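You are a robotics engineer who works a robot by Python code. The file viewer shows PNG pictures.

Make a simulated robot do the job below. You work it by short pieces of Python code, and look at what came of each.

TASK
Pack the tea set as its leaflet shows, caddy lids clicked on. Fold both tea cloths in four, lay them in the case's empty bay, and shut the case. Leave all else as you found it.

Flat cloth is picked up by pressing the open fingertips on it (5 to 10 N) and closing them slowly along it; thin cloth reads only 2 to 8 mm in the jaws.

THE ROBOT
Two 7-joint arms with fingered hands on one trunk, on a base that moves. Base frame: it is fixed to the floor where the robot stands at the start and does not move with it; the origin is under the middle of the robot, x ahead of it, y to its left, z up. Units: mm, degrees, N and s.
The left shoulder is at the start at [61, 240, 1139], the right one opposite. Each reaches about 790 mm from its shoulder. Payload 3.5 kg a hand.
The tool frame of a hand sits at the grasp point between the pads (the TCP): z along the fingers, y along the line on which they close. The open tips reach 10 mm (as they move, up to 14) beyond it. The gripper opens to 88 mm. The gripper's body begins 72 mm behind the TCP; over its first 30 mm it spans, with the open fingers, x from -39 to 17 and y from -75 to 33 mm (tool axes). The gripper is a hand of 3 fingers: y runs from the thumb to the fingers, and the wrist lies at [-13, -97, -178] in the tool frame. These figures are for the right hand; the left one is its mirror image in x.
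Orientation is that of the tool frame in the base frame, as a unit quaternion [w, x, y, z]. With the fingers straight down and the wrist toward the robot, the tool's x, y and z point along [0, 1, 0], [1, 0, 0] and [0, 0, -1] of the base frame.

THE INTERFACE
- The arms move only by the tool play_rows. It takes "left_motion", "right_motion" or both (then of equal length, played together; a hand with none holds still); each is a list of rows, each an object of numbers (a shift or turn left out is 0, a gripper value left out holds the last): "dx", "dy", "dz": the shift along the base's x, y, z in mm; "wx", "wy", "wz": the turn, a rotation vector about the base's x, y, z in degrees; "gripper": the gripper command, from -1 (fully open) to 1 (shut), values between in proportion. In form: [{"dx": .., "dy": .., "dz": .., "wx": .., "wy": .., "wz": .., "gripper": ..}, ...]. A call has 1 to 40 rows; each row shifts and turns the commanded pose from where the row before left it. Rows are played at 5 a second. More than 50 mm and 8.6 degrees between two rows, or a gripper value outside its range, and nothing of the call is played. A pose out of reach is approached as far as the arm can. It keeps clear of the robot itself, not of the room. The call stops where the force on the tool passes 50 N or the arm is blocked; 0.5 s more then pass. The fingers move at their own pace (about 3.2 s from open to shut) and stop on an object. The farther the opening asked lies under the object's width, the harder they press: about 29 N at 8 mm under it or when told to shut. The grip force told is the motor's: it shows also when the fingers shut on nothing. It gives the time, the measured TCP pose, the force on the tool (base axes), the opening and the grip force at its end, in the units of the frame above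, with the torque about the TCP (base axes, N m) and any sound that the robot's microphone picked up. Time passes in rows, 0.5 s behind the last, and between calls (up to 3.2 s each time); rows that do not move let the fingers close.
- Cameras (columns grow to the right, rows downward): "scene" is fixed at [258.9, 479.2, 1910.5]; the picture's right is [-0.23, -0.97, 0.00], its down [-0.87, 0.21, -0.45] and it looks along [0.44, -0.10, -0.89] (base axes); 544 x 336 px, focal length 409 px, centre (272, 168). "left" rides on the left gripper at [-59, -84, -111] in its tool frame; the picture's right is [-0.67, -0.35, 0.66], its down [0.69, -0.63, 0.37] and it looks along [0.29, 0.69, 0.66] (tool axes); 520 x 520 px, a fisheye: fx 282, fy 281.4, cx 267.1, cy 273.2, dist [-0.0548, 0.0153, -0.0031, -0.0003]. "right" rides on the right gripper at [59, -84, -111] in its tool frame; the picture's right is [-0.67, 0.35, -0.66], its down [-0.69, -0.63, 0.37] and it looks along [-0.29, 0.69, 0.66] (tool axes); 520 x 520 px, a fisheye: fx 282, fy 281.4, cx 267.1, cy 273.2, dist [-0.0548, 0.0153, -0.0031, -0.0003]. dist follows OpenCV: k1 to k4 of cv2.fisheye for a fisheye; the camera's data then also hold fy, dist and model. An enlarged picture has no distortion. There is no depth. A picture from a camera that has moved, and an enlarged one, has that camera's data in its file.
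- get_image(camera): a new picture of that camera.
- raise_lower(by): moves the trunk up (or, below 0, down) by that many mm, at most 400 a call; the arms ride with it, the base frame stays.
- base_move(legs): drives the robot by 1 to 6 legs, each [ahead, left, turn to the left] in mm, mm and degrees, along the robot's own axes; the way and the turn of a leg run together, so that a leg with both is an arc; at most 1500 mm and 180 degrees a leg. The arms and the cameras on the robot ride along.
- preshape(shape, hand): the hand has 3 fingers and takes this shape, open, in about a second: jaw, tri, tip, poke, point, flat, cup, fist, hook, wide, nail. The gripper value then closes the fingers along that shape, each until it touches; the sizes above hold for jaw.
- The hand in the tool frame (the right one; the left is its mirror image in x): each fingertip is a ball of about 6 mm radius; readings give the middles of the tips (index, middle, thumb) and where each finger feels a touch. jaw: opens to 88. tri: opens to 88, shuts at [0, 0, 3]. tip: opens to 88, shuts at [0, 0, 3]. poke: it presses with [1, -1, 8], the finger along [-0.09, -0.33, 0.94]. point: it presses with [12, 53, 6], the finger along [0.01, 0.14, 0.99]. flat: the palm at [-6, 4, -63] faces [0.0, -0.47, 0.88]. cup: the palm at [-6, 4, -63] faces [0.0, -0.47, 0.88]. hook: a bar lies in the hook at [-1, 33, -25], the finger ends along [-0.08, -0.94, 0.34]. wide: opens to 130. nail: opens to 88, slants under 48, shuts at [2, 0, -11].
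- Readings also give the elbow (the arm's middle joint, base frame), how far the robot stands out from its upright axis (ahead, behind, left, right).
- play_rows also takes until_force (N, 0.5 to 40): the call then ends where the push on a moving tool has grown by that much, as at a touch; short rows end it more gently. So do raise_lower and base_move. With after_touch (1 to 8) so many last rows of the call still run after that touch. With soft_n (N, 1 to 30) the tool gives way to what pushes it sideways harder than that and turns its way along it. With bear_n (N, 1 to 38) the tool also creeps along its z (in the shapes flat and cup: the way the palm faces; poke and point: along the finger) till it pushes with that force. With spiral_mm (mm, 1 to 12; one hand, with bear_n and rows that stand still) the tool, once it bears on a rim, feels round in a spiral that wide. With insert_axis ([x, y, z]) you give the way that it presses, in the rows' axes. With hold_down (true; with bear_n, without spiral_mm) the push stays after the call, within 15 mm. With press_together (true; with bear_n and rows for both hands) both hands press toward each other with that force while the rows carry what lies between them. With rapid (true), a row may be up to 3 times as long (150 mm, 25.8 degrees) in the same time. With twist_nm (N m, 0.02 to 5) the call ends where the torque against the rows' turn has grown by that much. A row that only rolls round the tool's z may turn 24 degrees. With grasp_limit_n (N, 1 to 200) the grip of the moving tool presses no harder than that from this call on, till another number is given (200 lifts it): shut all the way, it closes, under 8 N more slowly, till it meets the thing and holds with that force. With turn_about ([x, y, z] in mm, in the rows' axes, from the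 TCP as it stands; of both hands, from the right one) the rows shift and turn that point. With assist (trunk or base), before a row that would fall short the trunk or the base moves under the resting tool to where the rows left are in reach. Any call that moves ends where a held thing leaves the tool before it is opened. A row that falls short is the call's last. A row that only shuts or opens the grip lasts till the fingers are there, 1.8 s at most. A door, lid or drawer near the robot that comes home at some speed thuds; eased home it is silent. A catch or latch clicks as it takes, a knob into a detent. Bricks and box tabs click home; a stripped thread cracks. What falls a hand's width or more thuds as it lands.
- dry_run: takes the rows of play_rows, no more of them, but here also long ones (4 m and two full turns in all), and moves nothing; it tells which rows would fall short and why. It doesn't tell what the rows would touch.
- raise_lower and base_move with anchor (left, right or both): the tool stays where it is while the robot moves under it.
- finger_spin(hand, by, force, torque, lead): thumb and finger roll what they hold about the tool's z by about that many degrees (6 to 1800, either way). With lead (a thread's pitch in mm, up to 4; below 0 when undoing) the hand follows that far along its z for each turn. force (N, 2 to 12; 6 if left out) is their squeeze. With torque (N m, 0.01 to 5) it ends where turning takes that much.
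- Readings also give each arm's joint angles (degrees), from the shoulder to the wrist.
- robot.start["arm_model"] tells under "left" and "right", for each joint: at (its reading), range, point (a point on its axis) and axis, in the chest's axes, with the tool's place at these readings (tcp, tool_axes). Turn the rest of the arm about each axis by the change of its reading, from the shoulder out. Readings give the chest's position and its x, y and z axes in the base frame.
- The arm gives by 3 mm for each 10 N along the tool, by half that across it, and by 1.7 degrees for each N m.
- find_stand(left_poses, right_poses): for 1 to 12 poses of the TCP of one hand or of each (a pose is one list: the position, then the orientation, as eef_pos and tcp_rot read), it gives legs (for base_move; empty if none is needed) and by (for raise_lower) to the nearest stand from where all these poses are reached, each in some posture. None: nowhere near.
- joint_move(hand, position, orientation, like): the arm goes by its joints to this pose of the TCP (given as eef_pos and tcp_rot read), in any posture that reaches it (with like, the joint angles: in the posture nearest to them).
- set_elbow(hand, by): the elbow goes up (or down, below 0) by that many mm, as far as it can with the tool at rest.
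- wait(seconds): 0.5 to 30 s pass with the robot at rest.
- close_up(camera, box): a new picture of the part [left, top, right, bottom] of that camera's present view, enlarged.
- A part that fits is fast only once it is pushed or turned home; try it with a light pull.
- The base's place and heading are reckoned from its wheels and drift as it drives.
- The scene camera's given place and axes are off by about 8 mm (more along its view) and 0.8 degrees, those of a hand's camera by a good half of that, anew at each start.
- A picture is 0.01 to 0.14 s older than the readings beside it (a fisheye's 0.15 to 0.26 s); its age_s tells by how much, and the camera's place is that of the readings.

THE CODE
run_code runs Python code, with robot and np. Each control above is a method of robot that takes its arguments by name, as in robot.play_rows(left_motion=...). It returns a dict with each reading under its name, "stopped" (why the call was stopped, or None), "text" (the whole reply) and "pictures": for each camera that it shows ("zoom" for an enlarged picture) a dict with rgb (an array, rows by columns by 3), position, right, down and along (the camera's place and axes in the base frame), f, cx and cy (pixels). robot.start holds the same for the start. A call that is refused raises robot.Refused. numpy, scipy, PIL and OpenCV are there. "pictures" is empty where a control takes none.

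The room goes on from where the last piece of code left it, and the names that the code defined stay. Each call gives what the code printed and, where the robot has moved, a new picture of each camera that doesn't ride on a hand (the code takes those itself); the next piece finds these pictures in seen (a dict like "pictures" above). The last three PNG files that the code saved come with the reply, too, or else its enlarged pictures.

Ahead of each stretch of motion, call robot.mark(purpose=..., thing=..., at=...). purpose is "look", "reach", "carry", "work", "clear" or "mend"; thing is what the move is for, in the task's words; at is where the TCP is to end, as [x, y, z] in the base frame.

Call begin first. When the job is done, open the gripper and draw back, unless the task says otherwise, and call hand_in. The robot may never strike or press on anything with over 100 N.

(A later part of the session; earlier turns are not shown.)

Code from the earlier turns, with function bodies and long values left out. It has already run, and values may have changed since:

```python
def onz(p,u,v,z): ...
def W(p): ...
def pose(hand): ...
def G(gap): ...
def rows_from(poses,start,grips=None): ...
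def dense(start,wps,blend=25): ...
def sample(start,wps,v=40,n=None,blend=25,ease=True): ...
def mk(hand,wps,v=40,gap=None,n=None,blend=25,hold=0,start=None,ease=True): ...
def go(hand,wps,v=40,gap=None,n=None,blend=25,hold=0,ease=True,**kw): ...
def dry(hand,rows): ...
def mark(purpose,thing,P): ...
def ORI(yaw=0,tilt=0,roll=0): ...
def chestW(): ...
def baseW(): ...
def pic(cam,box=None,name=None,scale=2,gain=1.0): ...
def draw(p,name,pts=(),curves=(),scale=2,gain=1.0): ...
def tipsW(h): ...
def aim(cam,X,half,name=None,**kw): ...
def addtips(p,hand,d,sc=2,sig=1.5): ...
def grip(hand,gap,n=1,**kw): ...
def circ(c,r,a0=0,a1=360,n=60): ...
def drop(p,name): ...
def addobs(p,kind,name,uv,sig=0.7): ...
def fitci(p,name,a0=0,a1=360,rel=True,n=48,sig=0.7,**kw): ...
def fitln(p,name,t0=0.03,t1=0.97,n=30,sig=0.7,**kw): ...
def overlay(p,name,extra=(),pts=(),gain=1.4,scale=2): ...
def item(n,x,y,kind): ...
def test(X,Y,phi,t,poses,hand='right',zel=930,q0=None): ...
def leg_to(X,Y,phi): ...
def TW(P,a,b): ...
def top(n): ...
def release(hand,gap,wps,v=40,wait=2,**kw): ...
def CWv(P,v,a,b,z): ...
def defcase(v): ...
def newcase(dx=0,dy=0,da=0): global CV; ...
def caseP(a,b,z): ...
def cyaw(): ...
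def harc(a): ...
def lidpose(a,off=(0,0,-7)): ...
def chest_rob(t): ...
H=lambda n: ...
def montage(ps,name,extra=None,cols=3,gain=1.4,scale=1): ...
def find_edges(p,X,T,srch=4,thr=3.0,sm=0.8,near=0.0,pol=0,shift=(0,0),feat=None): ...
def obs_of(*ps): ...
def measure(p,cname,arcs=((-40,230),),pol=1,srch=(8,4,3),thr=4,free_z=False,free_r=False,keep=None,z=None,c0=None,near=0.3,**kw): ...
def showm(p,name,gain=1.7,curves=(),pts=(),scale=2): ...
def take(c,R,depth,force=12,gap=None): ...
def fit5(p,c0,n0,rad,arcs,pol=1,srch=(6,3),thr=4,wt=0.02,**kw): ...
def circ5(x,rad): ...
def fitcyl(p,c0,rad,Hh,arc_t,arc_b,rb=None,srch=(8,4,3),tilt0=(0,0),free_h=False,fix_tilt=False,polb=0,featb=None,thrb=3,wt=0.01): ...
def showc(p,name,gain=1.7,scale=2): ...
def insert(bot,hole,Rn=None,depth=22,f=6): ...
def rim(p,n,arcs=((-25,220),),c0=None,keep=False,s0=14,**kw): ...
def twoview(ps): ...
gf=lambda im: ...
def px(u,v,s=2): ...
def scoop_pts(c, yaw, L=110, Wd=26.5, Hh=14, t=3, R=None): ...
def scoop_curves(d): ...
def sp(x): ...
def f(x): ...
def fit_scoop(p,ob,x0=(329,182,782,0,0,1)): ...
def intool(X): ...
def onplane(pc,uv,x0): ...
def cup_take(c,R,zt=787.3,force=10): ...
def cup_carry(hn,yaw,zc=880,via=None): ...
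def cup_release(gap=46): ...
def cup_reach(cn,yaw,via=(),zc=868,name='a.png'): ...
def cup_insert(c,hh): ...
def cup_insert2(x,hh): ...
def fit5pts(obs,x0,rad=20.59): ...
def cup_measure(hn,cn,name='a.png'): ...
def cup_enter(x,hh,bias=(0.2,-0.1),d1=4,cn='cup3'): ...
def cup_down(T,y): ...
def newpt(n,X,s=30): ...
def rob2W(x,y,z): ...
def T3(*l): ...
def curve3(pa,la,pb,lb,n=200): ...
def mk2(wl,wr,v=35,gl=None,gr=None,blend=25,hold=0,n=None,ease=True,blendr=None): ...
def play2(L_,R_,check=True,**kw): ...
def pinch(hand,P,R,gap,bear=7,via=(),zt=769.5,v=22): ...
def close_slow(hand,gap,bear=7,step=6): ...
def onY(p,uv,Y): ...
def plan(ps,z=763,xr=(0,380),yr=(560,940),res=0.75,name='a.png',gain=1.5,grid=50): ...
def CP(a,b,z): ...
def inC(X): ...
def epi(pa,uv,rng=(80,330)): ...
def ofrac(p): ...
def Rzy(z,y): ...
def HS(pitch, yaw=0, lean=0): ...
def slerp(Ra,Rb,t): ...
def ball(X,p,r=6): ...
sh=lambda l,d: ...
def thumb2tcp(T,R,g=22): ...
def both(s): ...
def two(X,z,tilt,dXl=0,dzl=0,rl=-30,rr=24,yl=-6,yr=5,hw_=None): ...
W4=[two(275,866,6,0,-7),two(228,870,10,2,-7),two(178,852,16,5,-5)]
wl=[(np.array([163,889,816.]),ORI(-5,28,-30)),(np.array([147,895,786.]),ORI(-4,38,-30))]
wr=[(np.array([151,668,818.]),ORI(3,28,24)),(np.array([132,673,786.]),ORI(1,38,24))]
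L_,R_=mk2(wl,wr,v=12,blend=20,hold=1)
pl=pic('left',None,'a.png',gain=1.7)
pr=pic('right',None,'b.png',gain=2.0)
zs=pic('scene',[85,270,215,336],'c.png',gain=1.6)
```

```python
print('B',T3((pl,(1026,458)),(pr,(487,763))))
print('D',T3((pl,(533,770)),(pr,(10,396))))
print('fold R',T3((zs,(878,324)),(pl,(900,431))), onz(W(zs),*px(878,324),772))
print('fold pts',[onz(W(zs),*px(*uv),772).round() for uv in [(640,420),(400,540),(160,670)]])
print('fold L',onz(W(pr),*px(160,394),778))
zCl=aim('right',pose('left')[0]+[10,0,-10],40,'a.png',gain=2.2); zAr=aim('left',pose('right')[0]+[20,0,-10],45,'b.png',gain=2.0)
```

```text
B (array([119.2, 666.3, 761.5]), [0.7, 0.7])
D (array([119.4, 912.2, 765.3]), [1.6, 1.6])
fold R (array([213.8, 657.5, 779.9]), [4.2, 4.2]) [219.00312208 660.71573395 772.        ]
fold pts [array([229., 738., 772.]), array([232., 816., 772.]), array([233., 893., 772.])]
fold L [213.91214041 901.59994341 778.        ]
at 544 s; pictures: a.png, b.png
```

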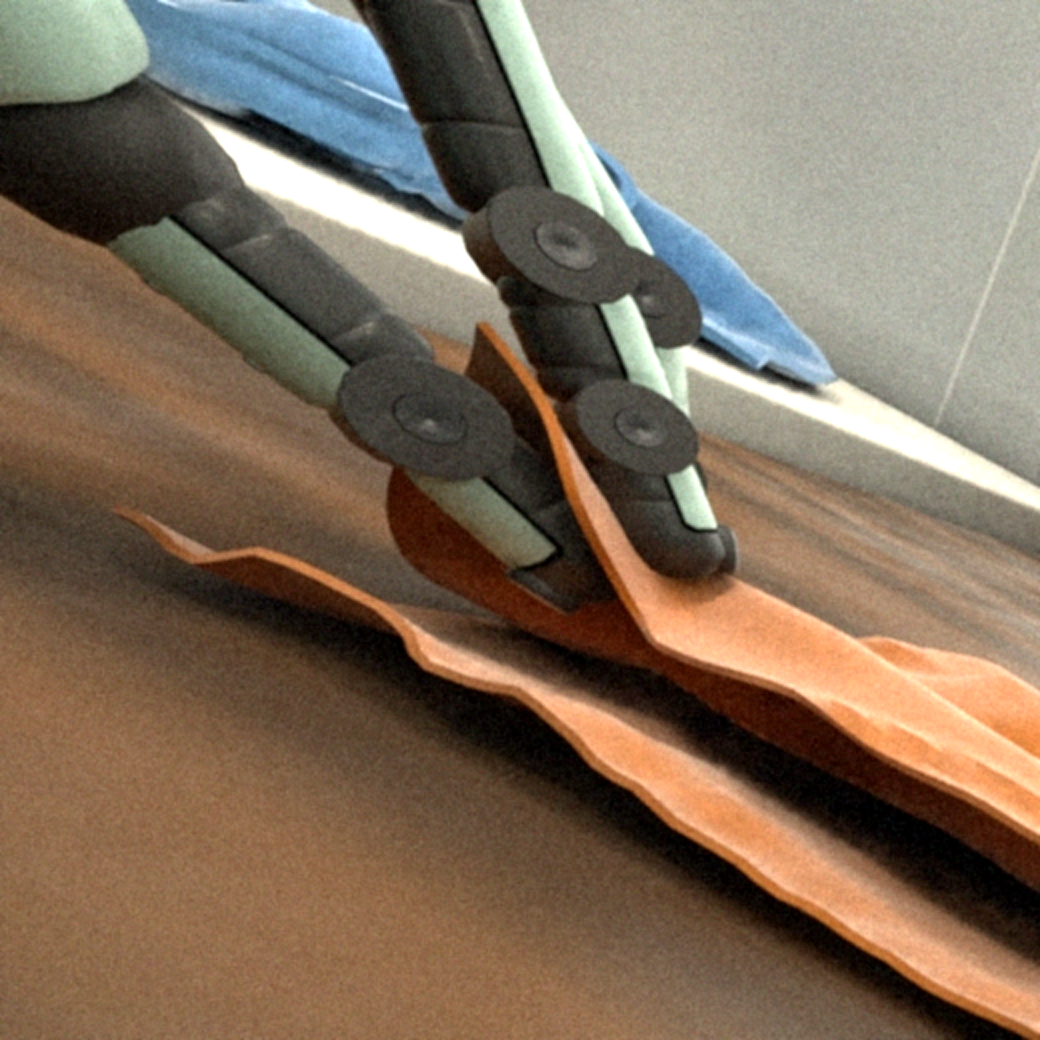

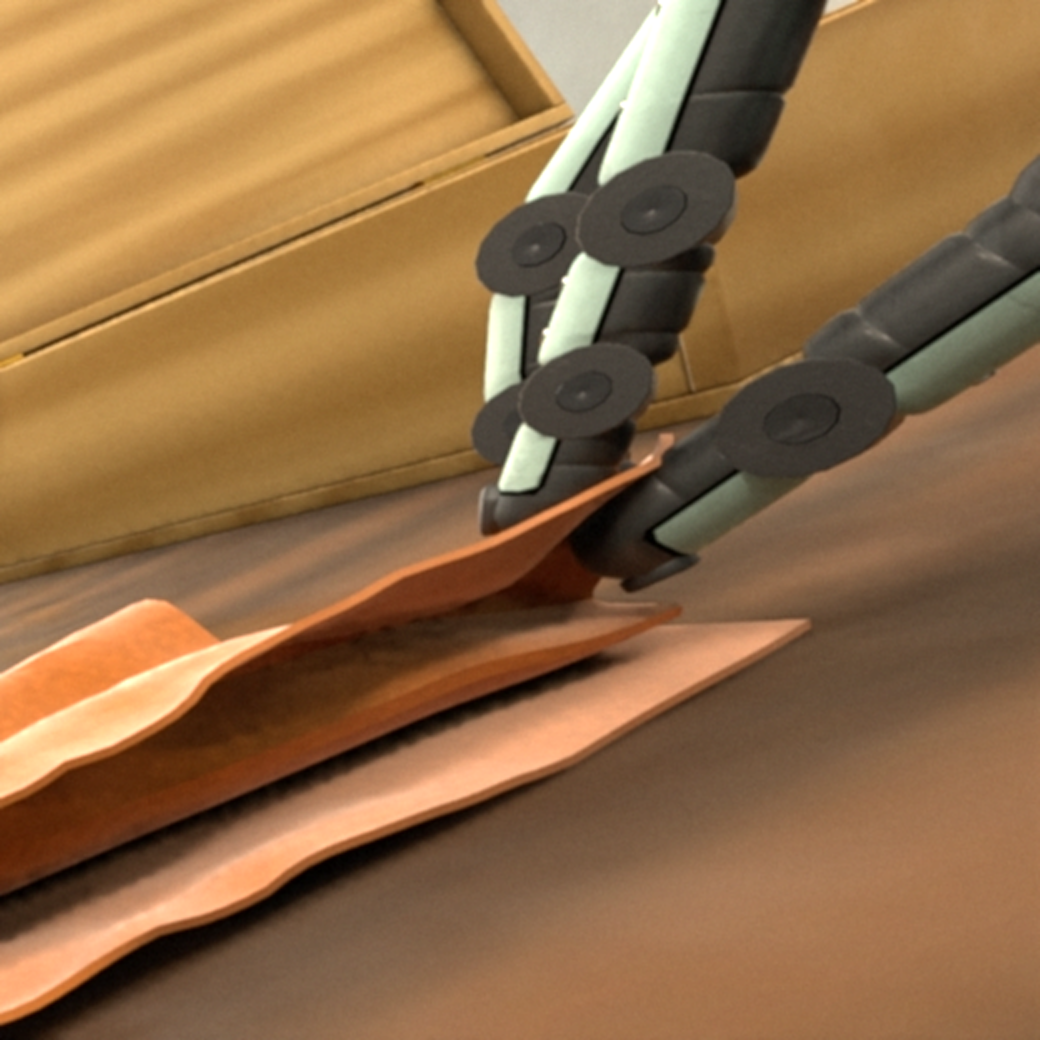

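```python
def tw(X,z,dY=0,tilt=38): return (np.array([X+11,895+dY,z-3.]),ORI(-4,tilt,-30)),(np.array([X,673+dY,z]),ORI(1,tilt,24))
W5=[tw(185,840,-3,34),tw(258,868,-8,30),tw(262,835,-8,36),tw(228,806,-6,40),tw(180,796,-3,40)]
L_,R_=mk2([w[0] for w in W5],[w[1] for w in W5],v=15,blend=10,hold=1)
print(len(L_))
mark('mend','orange tea cloth',W5[-1][1][0])
r=play2(L_,R_)
pl=pic('left',None,'a.png',gain=1.7); pr=pic('right',None,'b.png',gain=2.0)
zs=pic('scene',[85,270,215,336],'c.png',gain=1.6)
```

```text
21
t=548.2 stop=None
 left: W[191.  892.1 793.5] rot[-30.1 -40.   -3.8] F[ 1.9 -1.   0.5] gap 0.0 grip 6.7 elbow [-218. 1154.  849.] q[22, 36, -26, 102, 10, -16, 58]
 right: W[179.1 670.  795.8] rot[ 24.2 -40.1   0.7] F[ 1.8  3.1 -0.3] gap 0.0 grip 7.0 elbow [-84. 342. 985.] q[63, 52, -86, 108, -19, -64, 148]
  > left joints allow a turn about the tool's z of: [270.0, -60.0]
  > right joints allow a turn about the tool's z of: [110.0, -170.0]
at 548 s; pictures: scene, a.png, b.png, c.png
```

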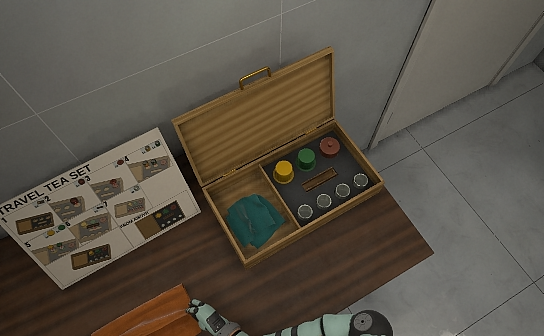

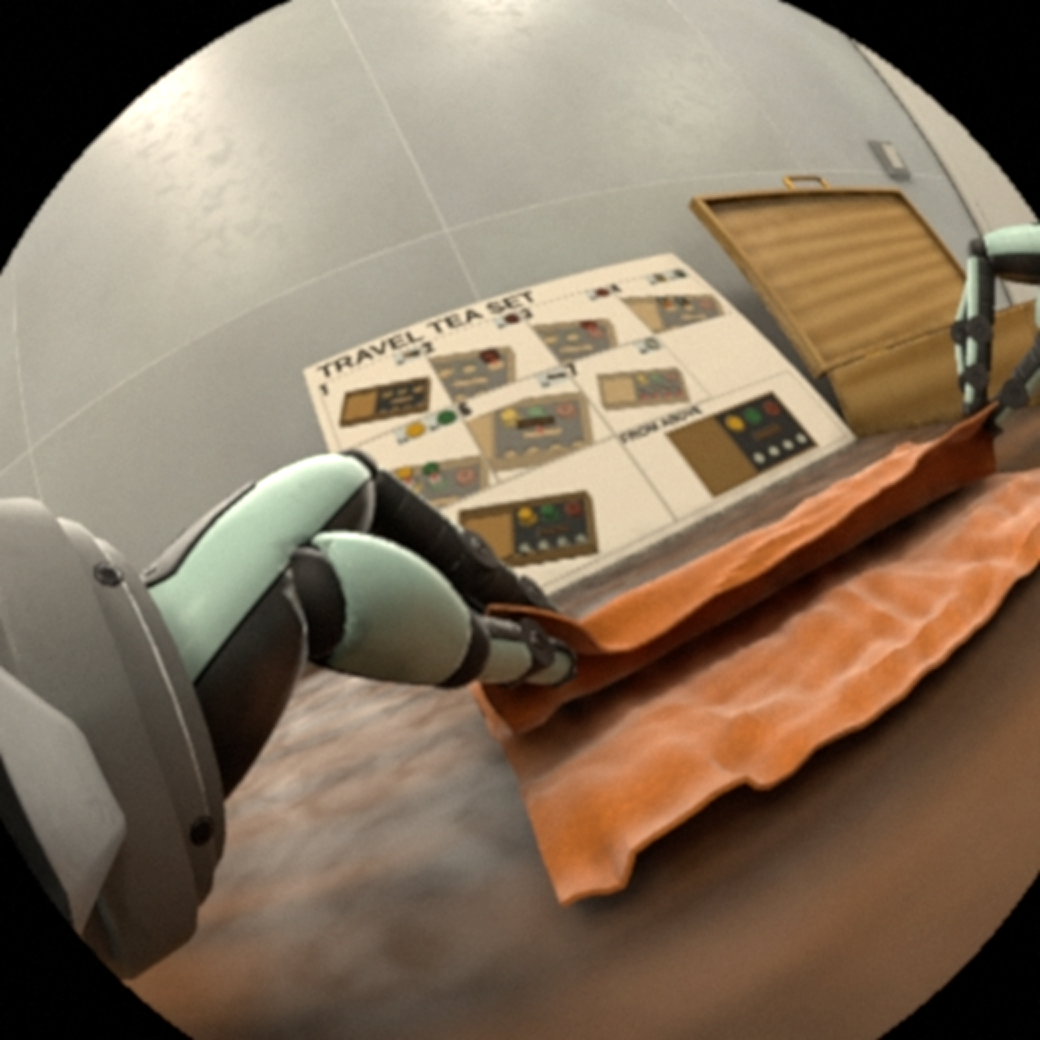

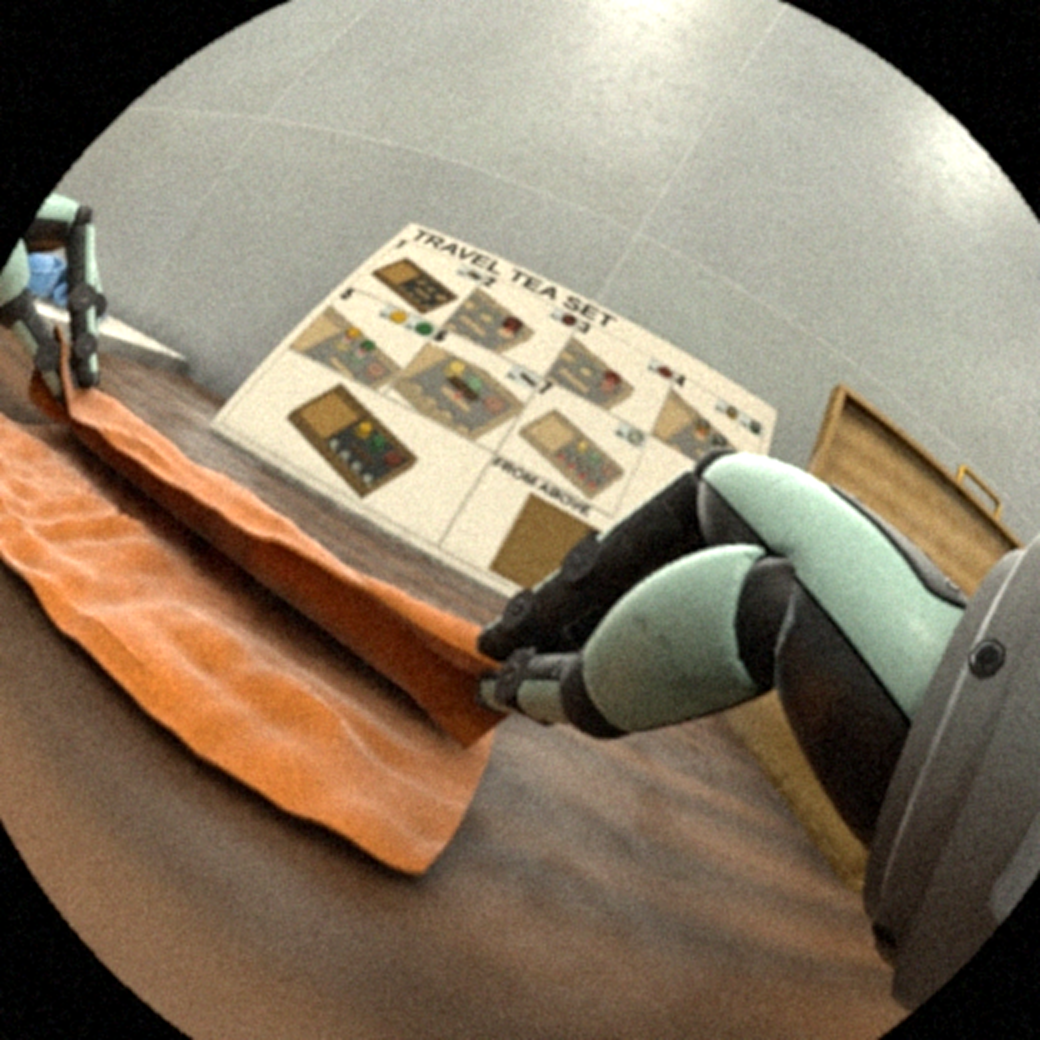

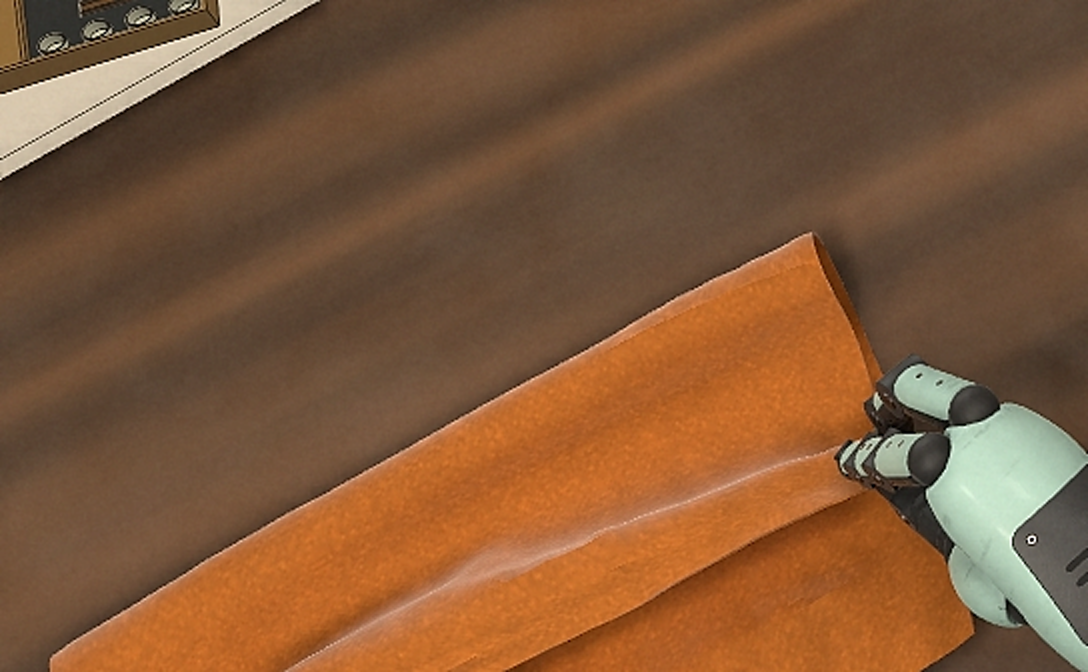

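```python
print('fold pts',[onz(W(zs),*px(*uv),772).round() for uv in [(812,233),(600,342),(300,510),(50,657)]])
print('B',onz(W(pr),*px(420,877),763),onz(W(zs),*px(973,631),763))
print('D',onz(W(pl),*px(563,906),764))
zCl=aim('right',pose('left')[0]+[15,0,-10],40,'a.png',gain=2.2); zAr=aim('left',pose('right')[0]+[25,0,-10],45,'b.png',gain=2.0)
```

```text
fold pts [array([255., 667., 772.]), array([257., 740., 772.]), array([256., 840., 772.]), array([253., 921., 772.])]
B [120.85012901 666.78850973 763.        ] [122.83827611 673.97428023 763.        ]
D [120.97120943 915.22331774 764.        ]
at 548 s; pictures: a.png, b.png
```

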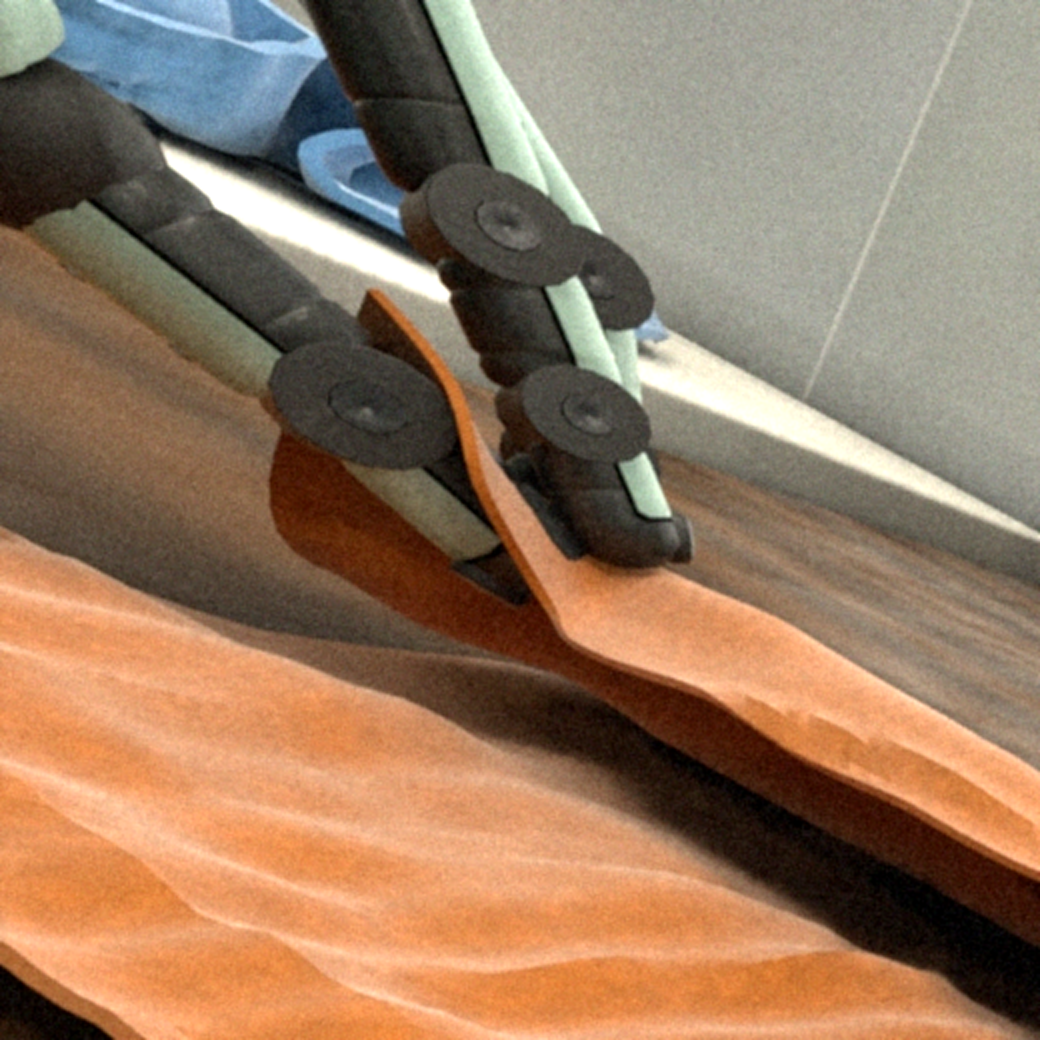

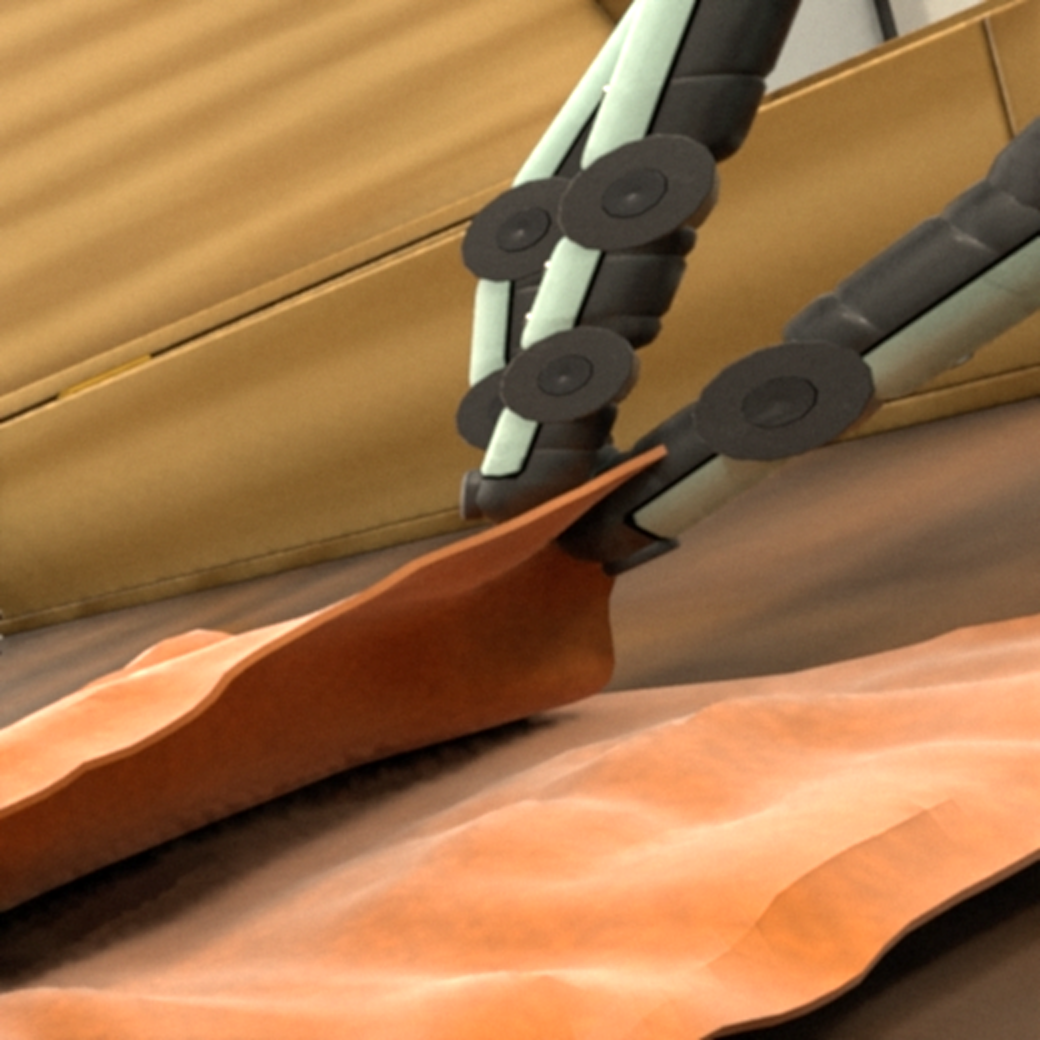

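```python
def tw2(X,z,dz=-2,dX=10,tilt=40): return (np.array([X+dX,896,z+dz]),ORI(-4,tilt,-30)),(np.array([X,673.5,z]),ORI(1,tilt,24))
W6=[tw2(150,795),tw2(137,789,-1),tw2(129,782,0,10,42)]
L_,R_=mk2([w[0] for w in W6],[w[1] for w in W6],v=9,blend=6,hold=1)
mark('work','orange tea cloth',W6[-1][1][0])
r=play2(L_,R_)
pl=pic('left'); pr=pic('right')
zs=pic('scene',[85,270,215,336],'c.png',gain=1.6)
zCl=aim('right',pose('left')[0]+[15,0,-10],40,'a.png',gain=2.2); zAr=aim('left',pose('right')[0]+[25,0,-10],45,'b.png',gain=2.0)
```

```text
t=550.2 stop=None
 left: W[139.2 896.3 781.3] rot[-29.9 -42.   -4. ] F[ 0.9 -1.1  0.2] gap 0.0 grip 6.9 elbow [-274. 1153.  835.] q[11, 34, -23, 109, 4, -13, 55]
 right: W[129.5 673.6 782. ] rot[ 23.9 -42.    0.9] F[ 0.   2.8 -0.8] gap 0.0 grip 6.7 elbow [-105.  334.  961.] q[56, 52, -86, 114, -24, -72, 149]
  > left joints allow a turn about the tool's z of: [260.0, -60.0]
  > right joints allow a turn about the tool's z of: [110.0, -170.0]
at 550 s; pictures: scene, c.png, a.png, b.png
```

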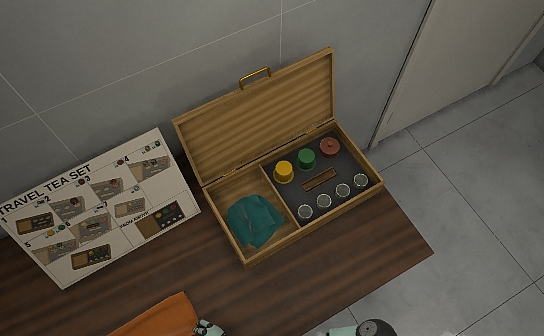

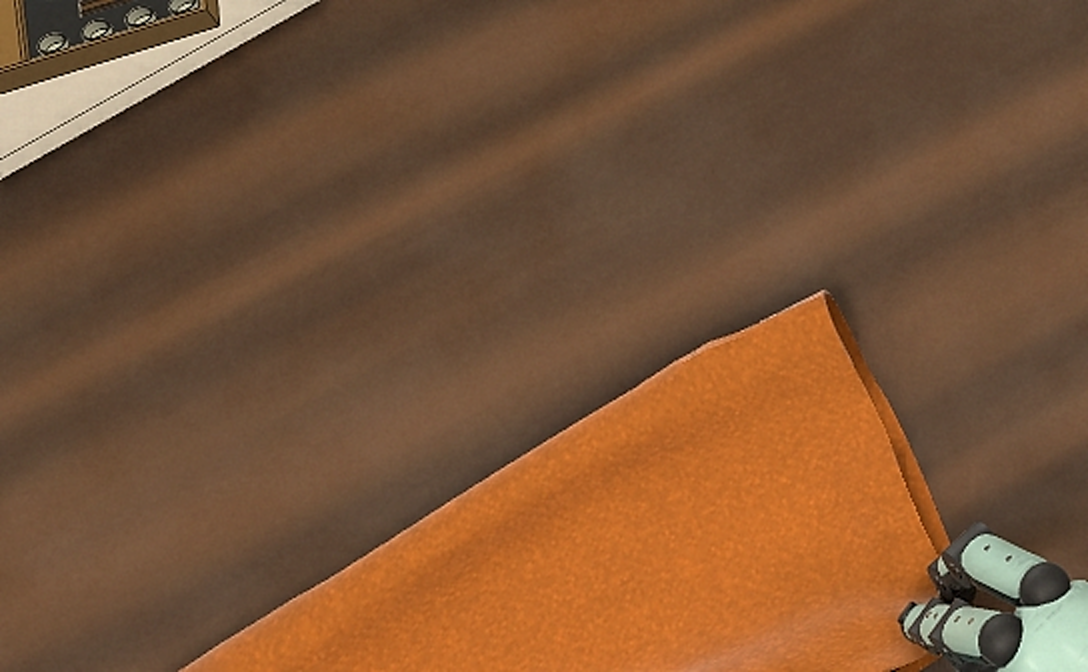

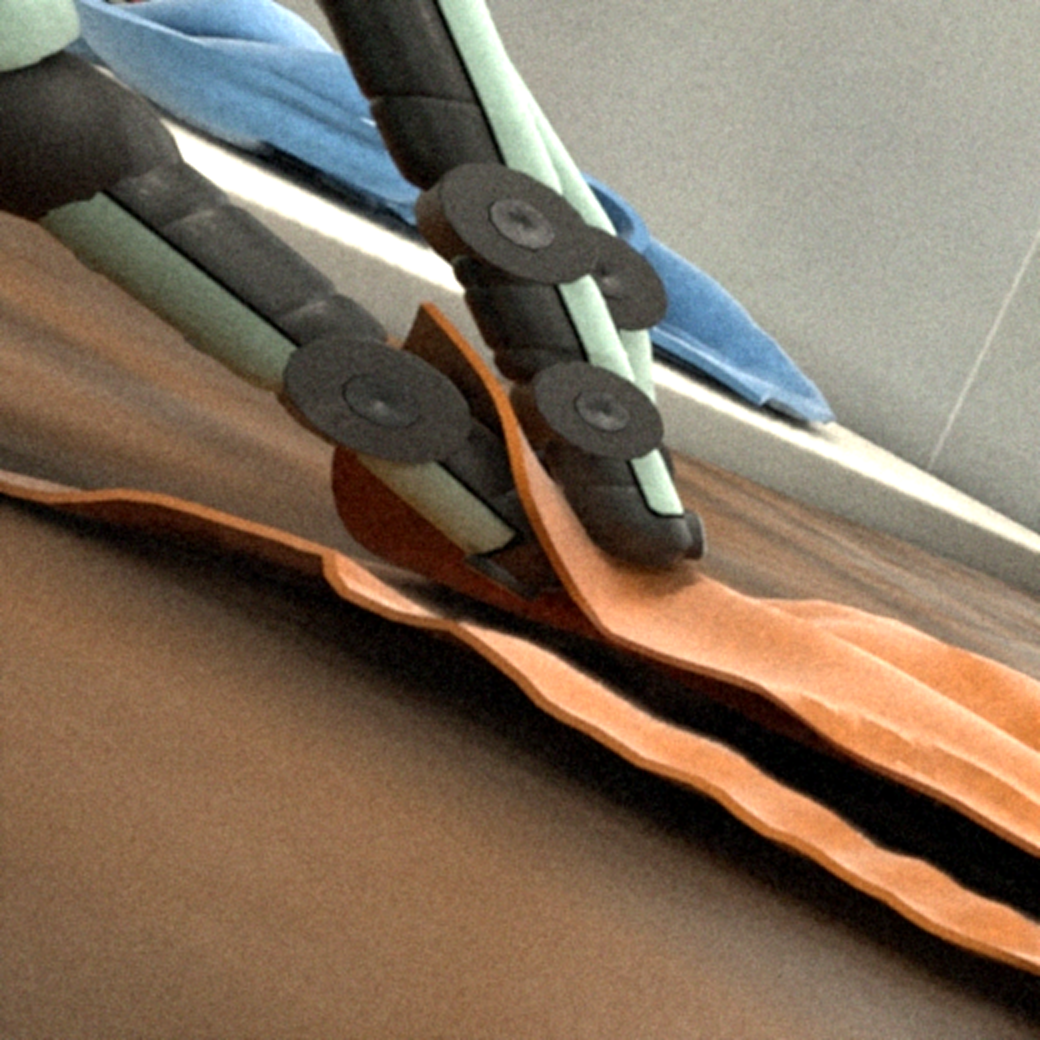

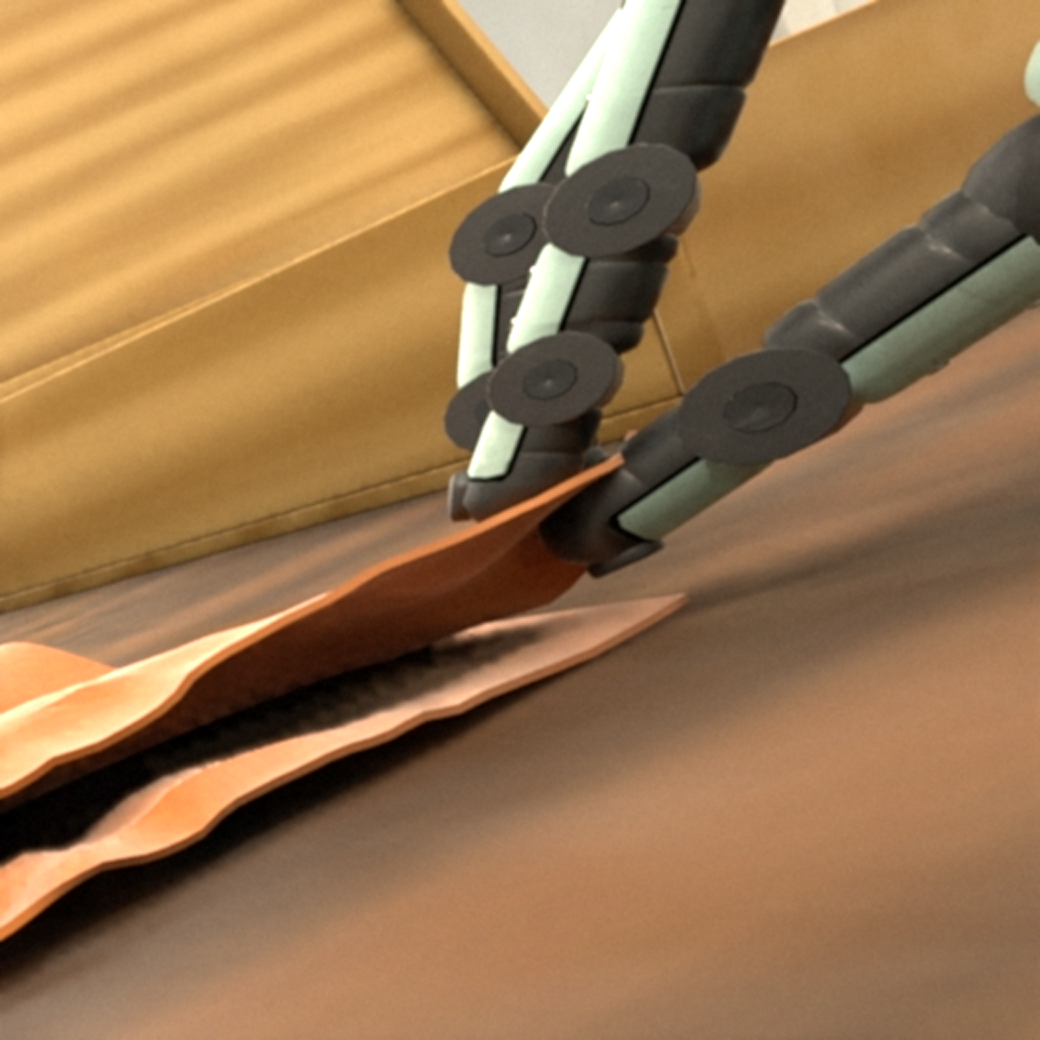

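```python
draw(pl,'a.png',gain=1.7); draw(pr,'b.png',gain=2.0)
print('fold pts',[onz(W(zs),*px(*uv),772).round() for uv in [(826,290),(600,410),(400,532),(180,670)]])
zD=aim('left',np.array([112,912,763]),45,'c.png',gain=2.0)
```

```text
fold pts [array([237., 671., 772.]), array([238., 748., 772.]), array([235., 815., 772.]), array([230., 888., 772.])]
at 550 s; pictures: a.png, b.png, c.png
```

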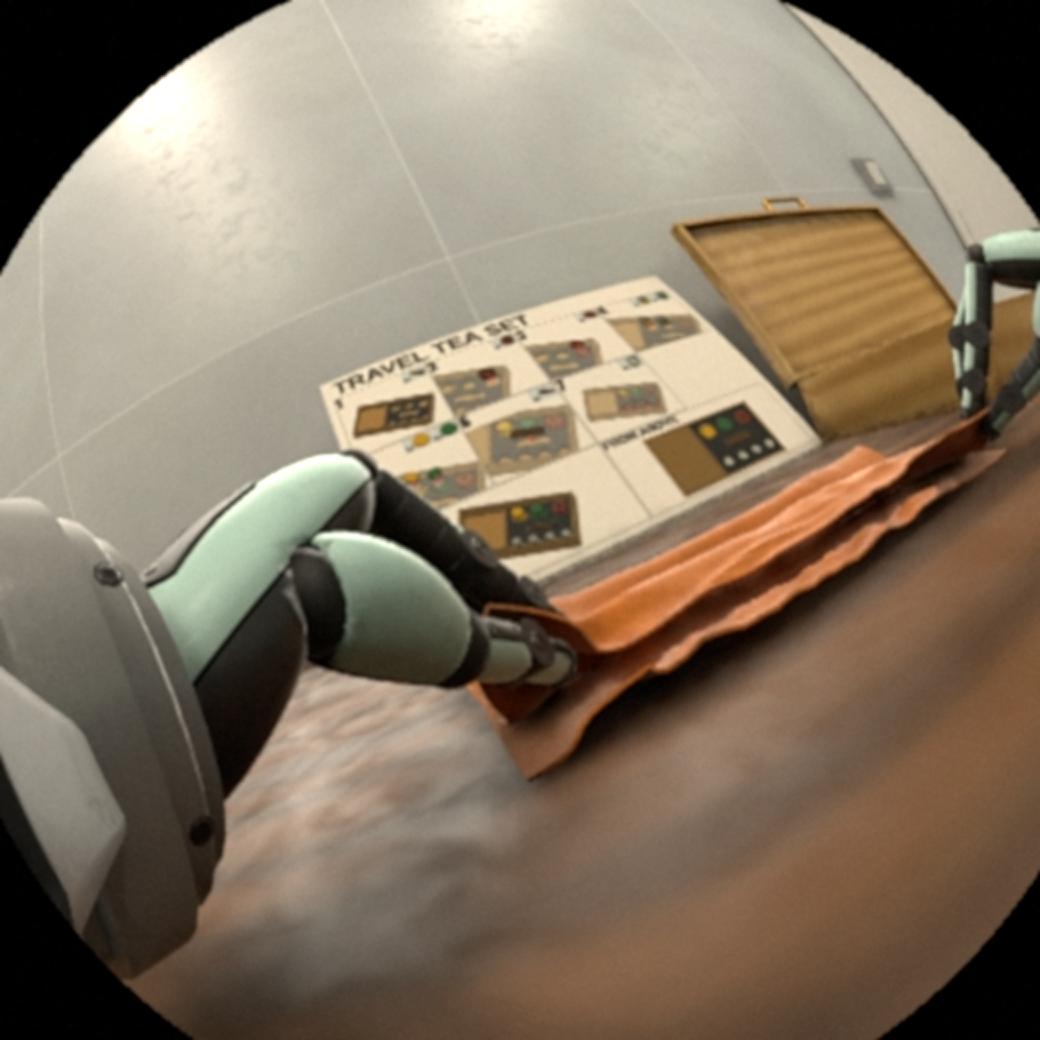

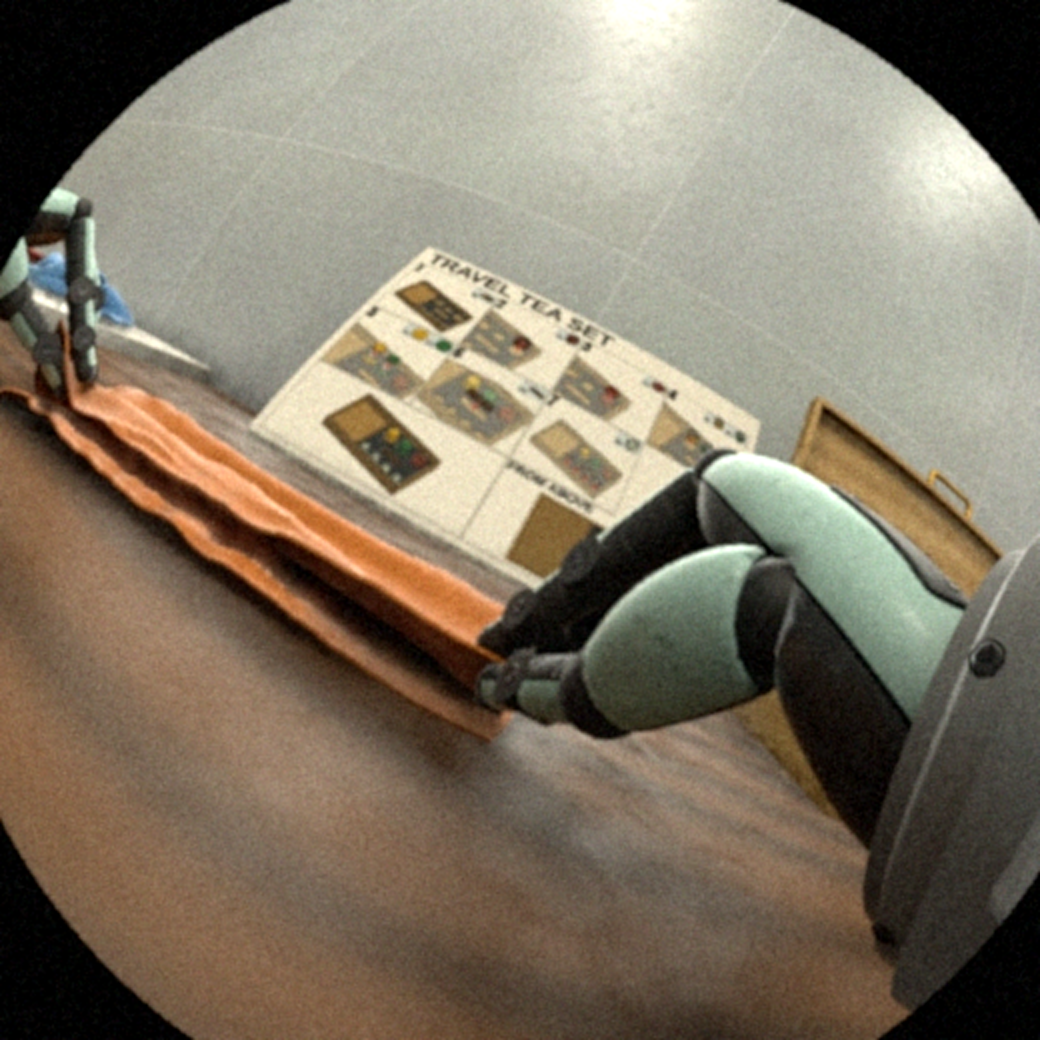

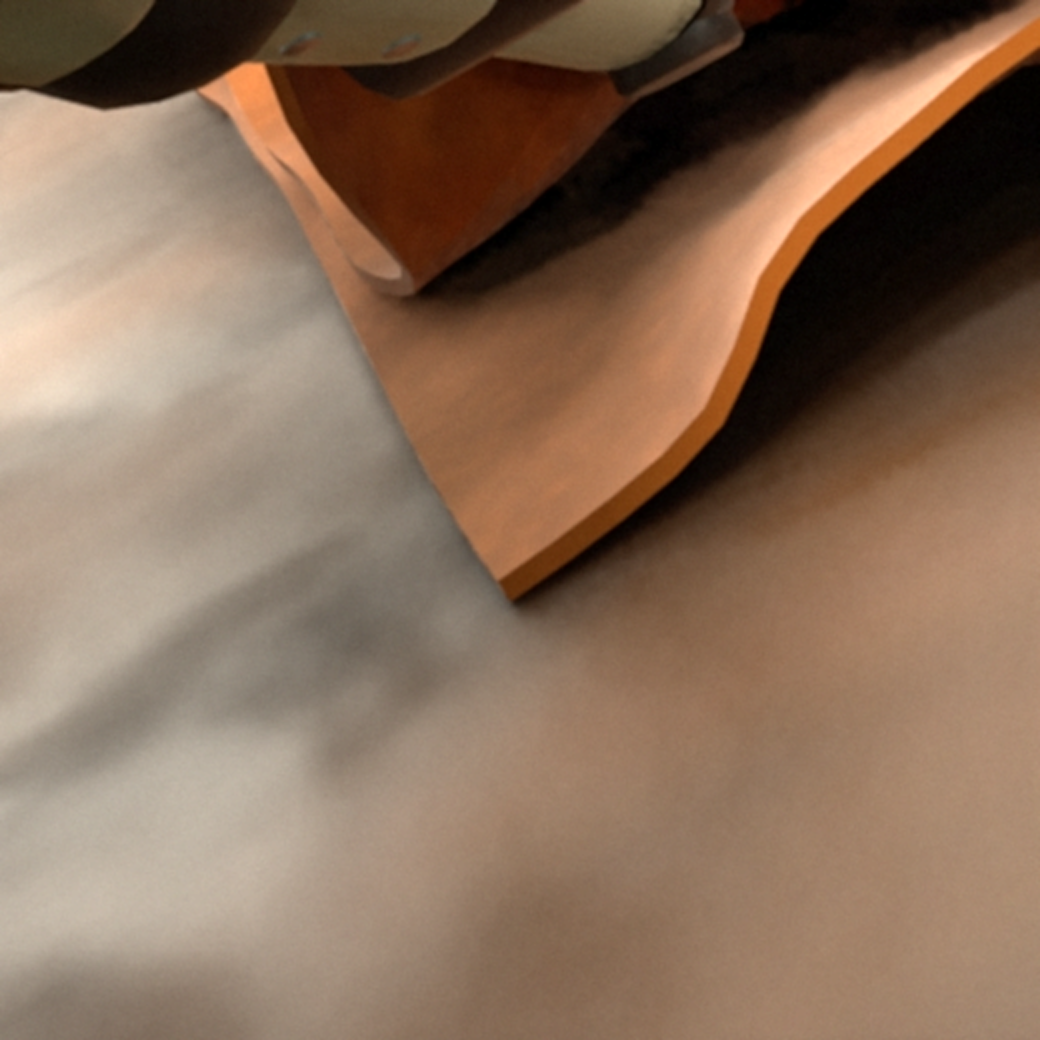

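```python
print('D',[onz(W(zD),*px(507,590),z).round(1) for z in (760,762,764)])
print('B',T3((pl,(1006,452)),(pr,(492,741))), onz(W(pr),*px(492,741),762))
print('kink L',onz(W(zD),*px(412,293),768))
PL,RL=pose('left'); PR,RR=pose('right')
print('tips', PL+RL@[0,0,-20], PR+RR@[0,-3,-7])
```

```text
D [array([108.2, 914.9, 760. ]), array([104. , 914.7, 762. ]), array([ 99.8, 914.6, 764. ])]
B (array([125.8, 668.5, 760.2]), [0.9, 0.9]) [119.37192009 668.92454942 762.        ]
kink L [127.83879526 913.65561008 768.        ]
tips [128.36255686 907.02423481 794.19181519] [123.07485634 670.65396306 784.74840347]
at 550 s; pictures: none, as the robot has not moved
```

```python
wl=[(PL+[-26,10,4],RL),(PL+[-48,26,16],RL),(np.array([95,940,850.]),ORI(-15,22,-20))]
wr=[(PR+[-12,-20,4],RR),(PR+[-24,-38,16],RR),(np.array([100,640,850.]),ORI(20,22,12))]
sL=(PL+[0,0,3],RL); sR=(PR+[0,0,3],RR)
L0=[dict(gripper=G(15),dz=1.5),dict(dz=1.5),{}]; R0_=[dict(gripper=G(15),dz=1.5),dict(dz=1.5),{}]
L1=mk('left',wl[:2],n=6,start=sL,blend=10,ease=False)+mk('left',wl[2:],n=5,start=wl[1])
R1_=mk('right',wr[:2],n=6,start=sR,blend=10,ease=False)+mk('right',wr[2:],n=5,start=wr[1])
mark('clear','orange tea cloth',wr[-1][0])
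r=play2(L0+L1,R0_+R1_)
pl=pic('left',None,'a.png',gain=1.7); pr=pic('right',None,'b.png',gain=2.0)
plan([pl,pr],z=765,xr=(60,290),yr=(630,940),res=0.6,name='c.png',gain=1.7)
```

```text
t=553.5 stop=None
 left: W[ 94.5 940.6 850.1] rot[-20.1 -22.1 -15.2] F[3.  0.6 0.4] gap 15.0 grip 0.1 elbow [-225. 1265.  974.] q[22, 68, -28, 130, 41, -41, 69]
 right: W[ 99.5 639.4 850. ] rot[ 11.9 -22.1  20.3] F[ 0.4  0.  -1.1] gap 15.2 grip 0.1 elbow [ -99.  293. 1105.] q[82, 72, -96, 131, 11, -51, 123]
  > left joints allow a turn about the tool's z of: [30.0, -80.0]
  > right joints allow a turn about the tool's z of: [60.0, -300.0]
at 553 s; pictures: scene, a.png, b.png, c.png
```

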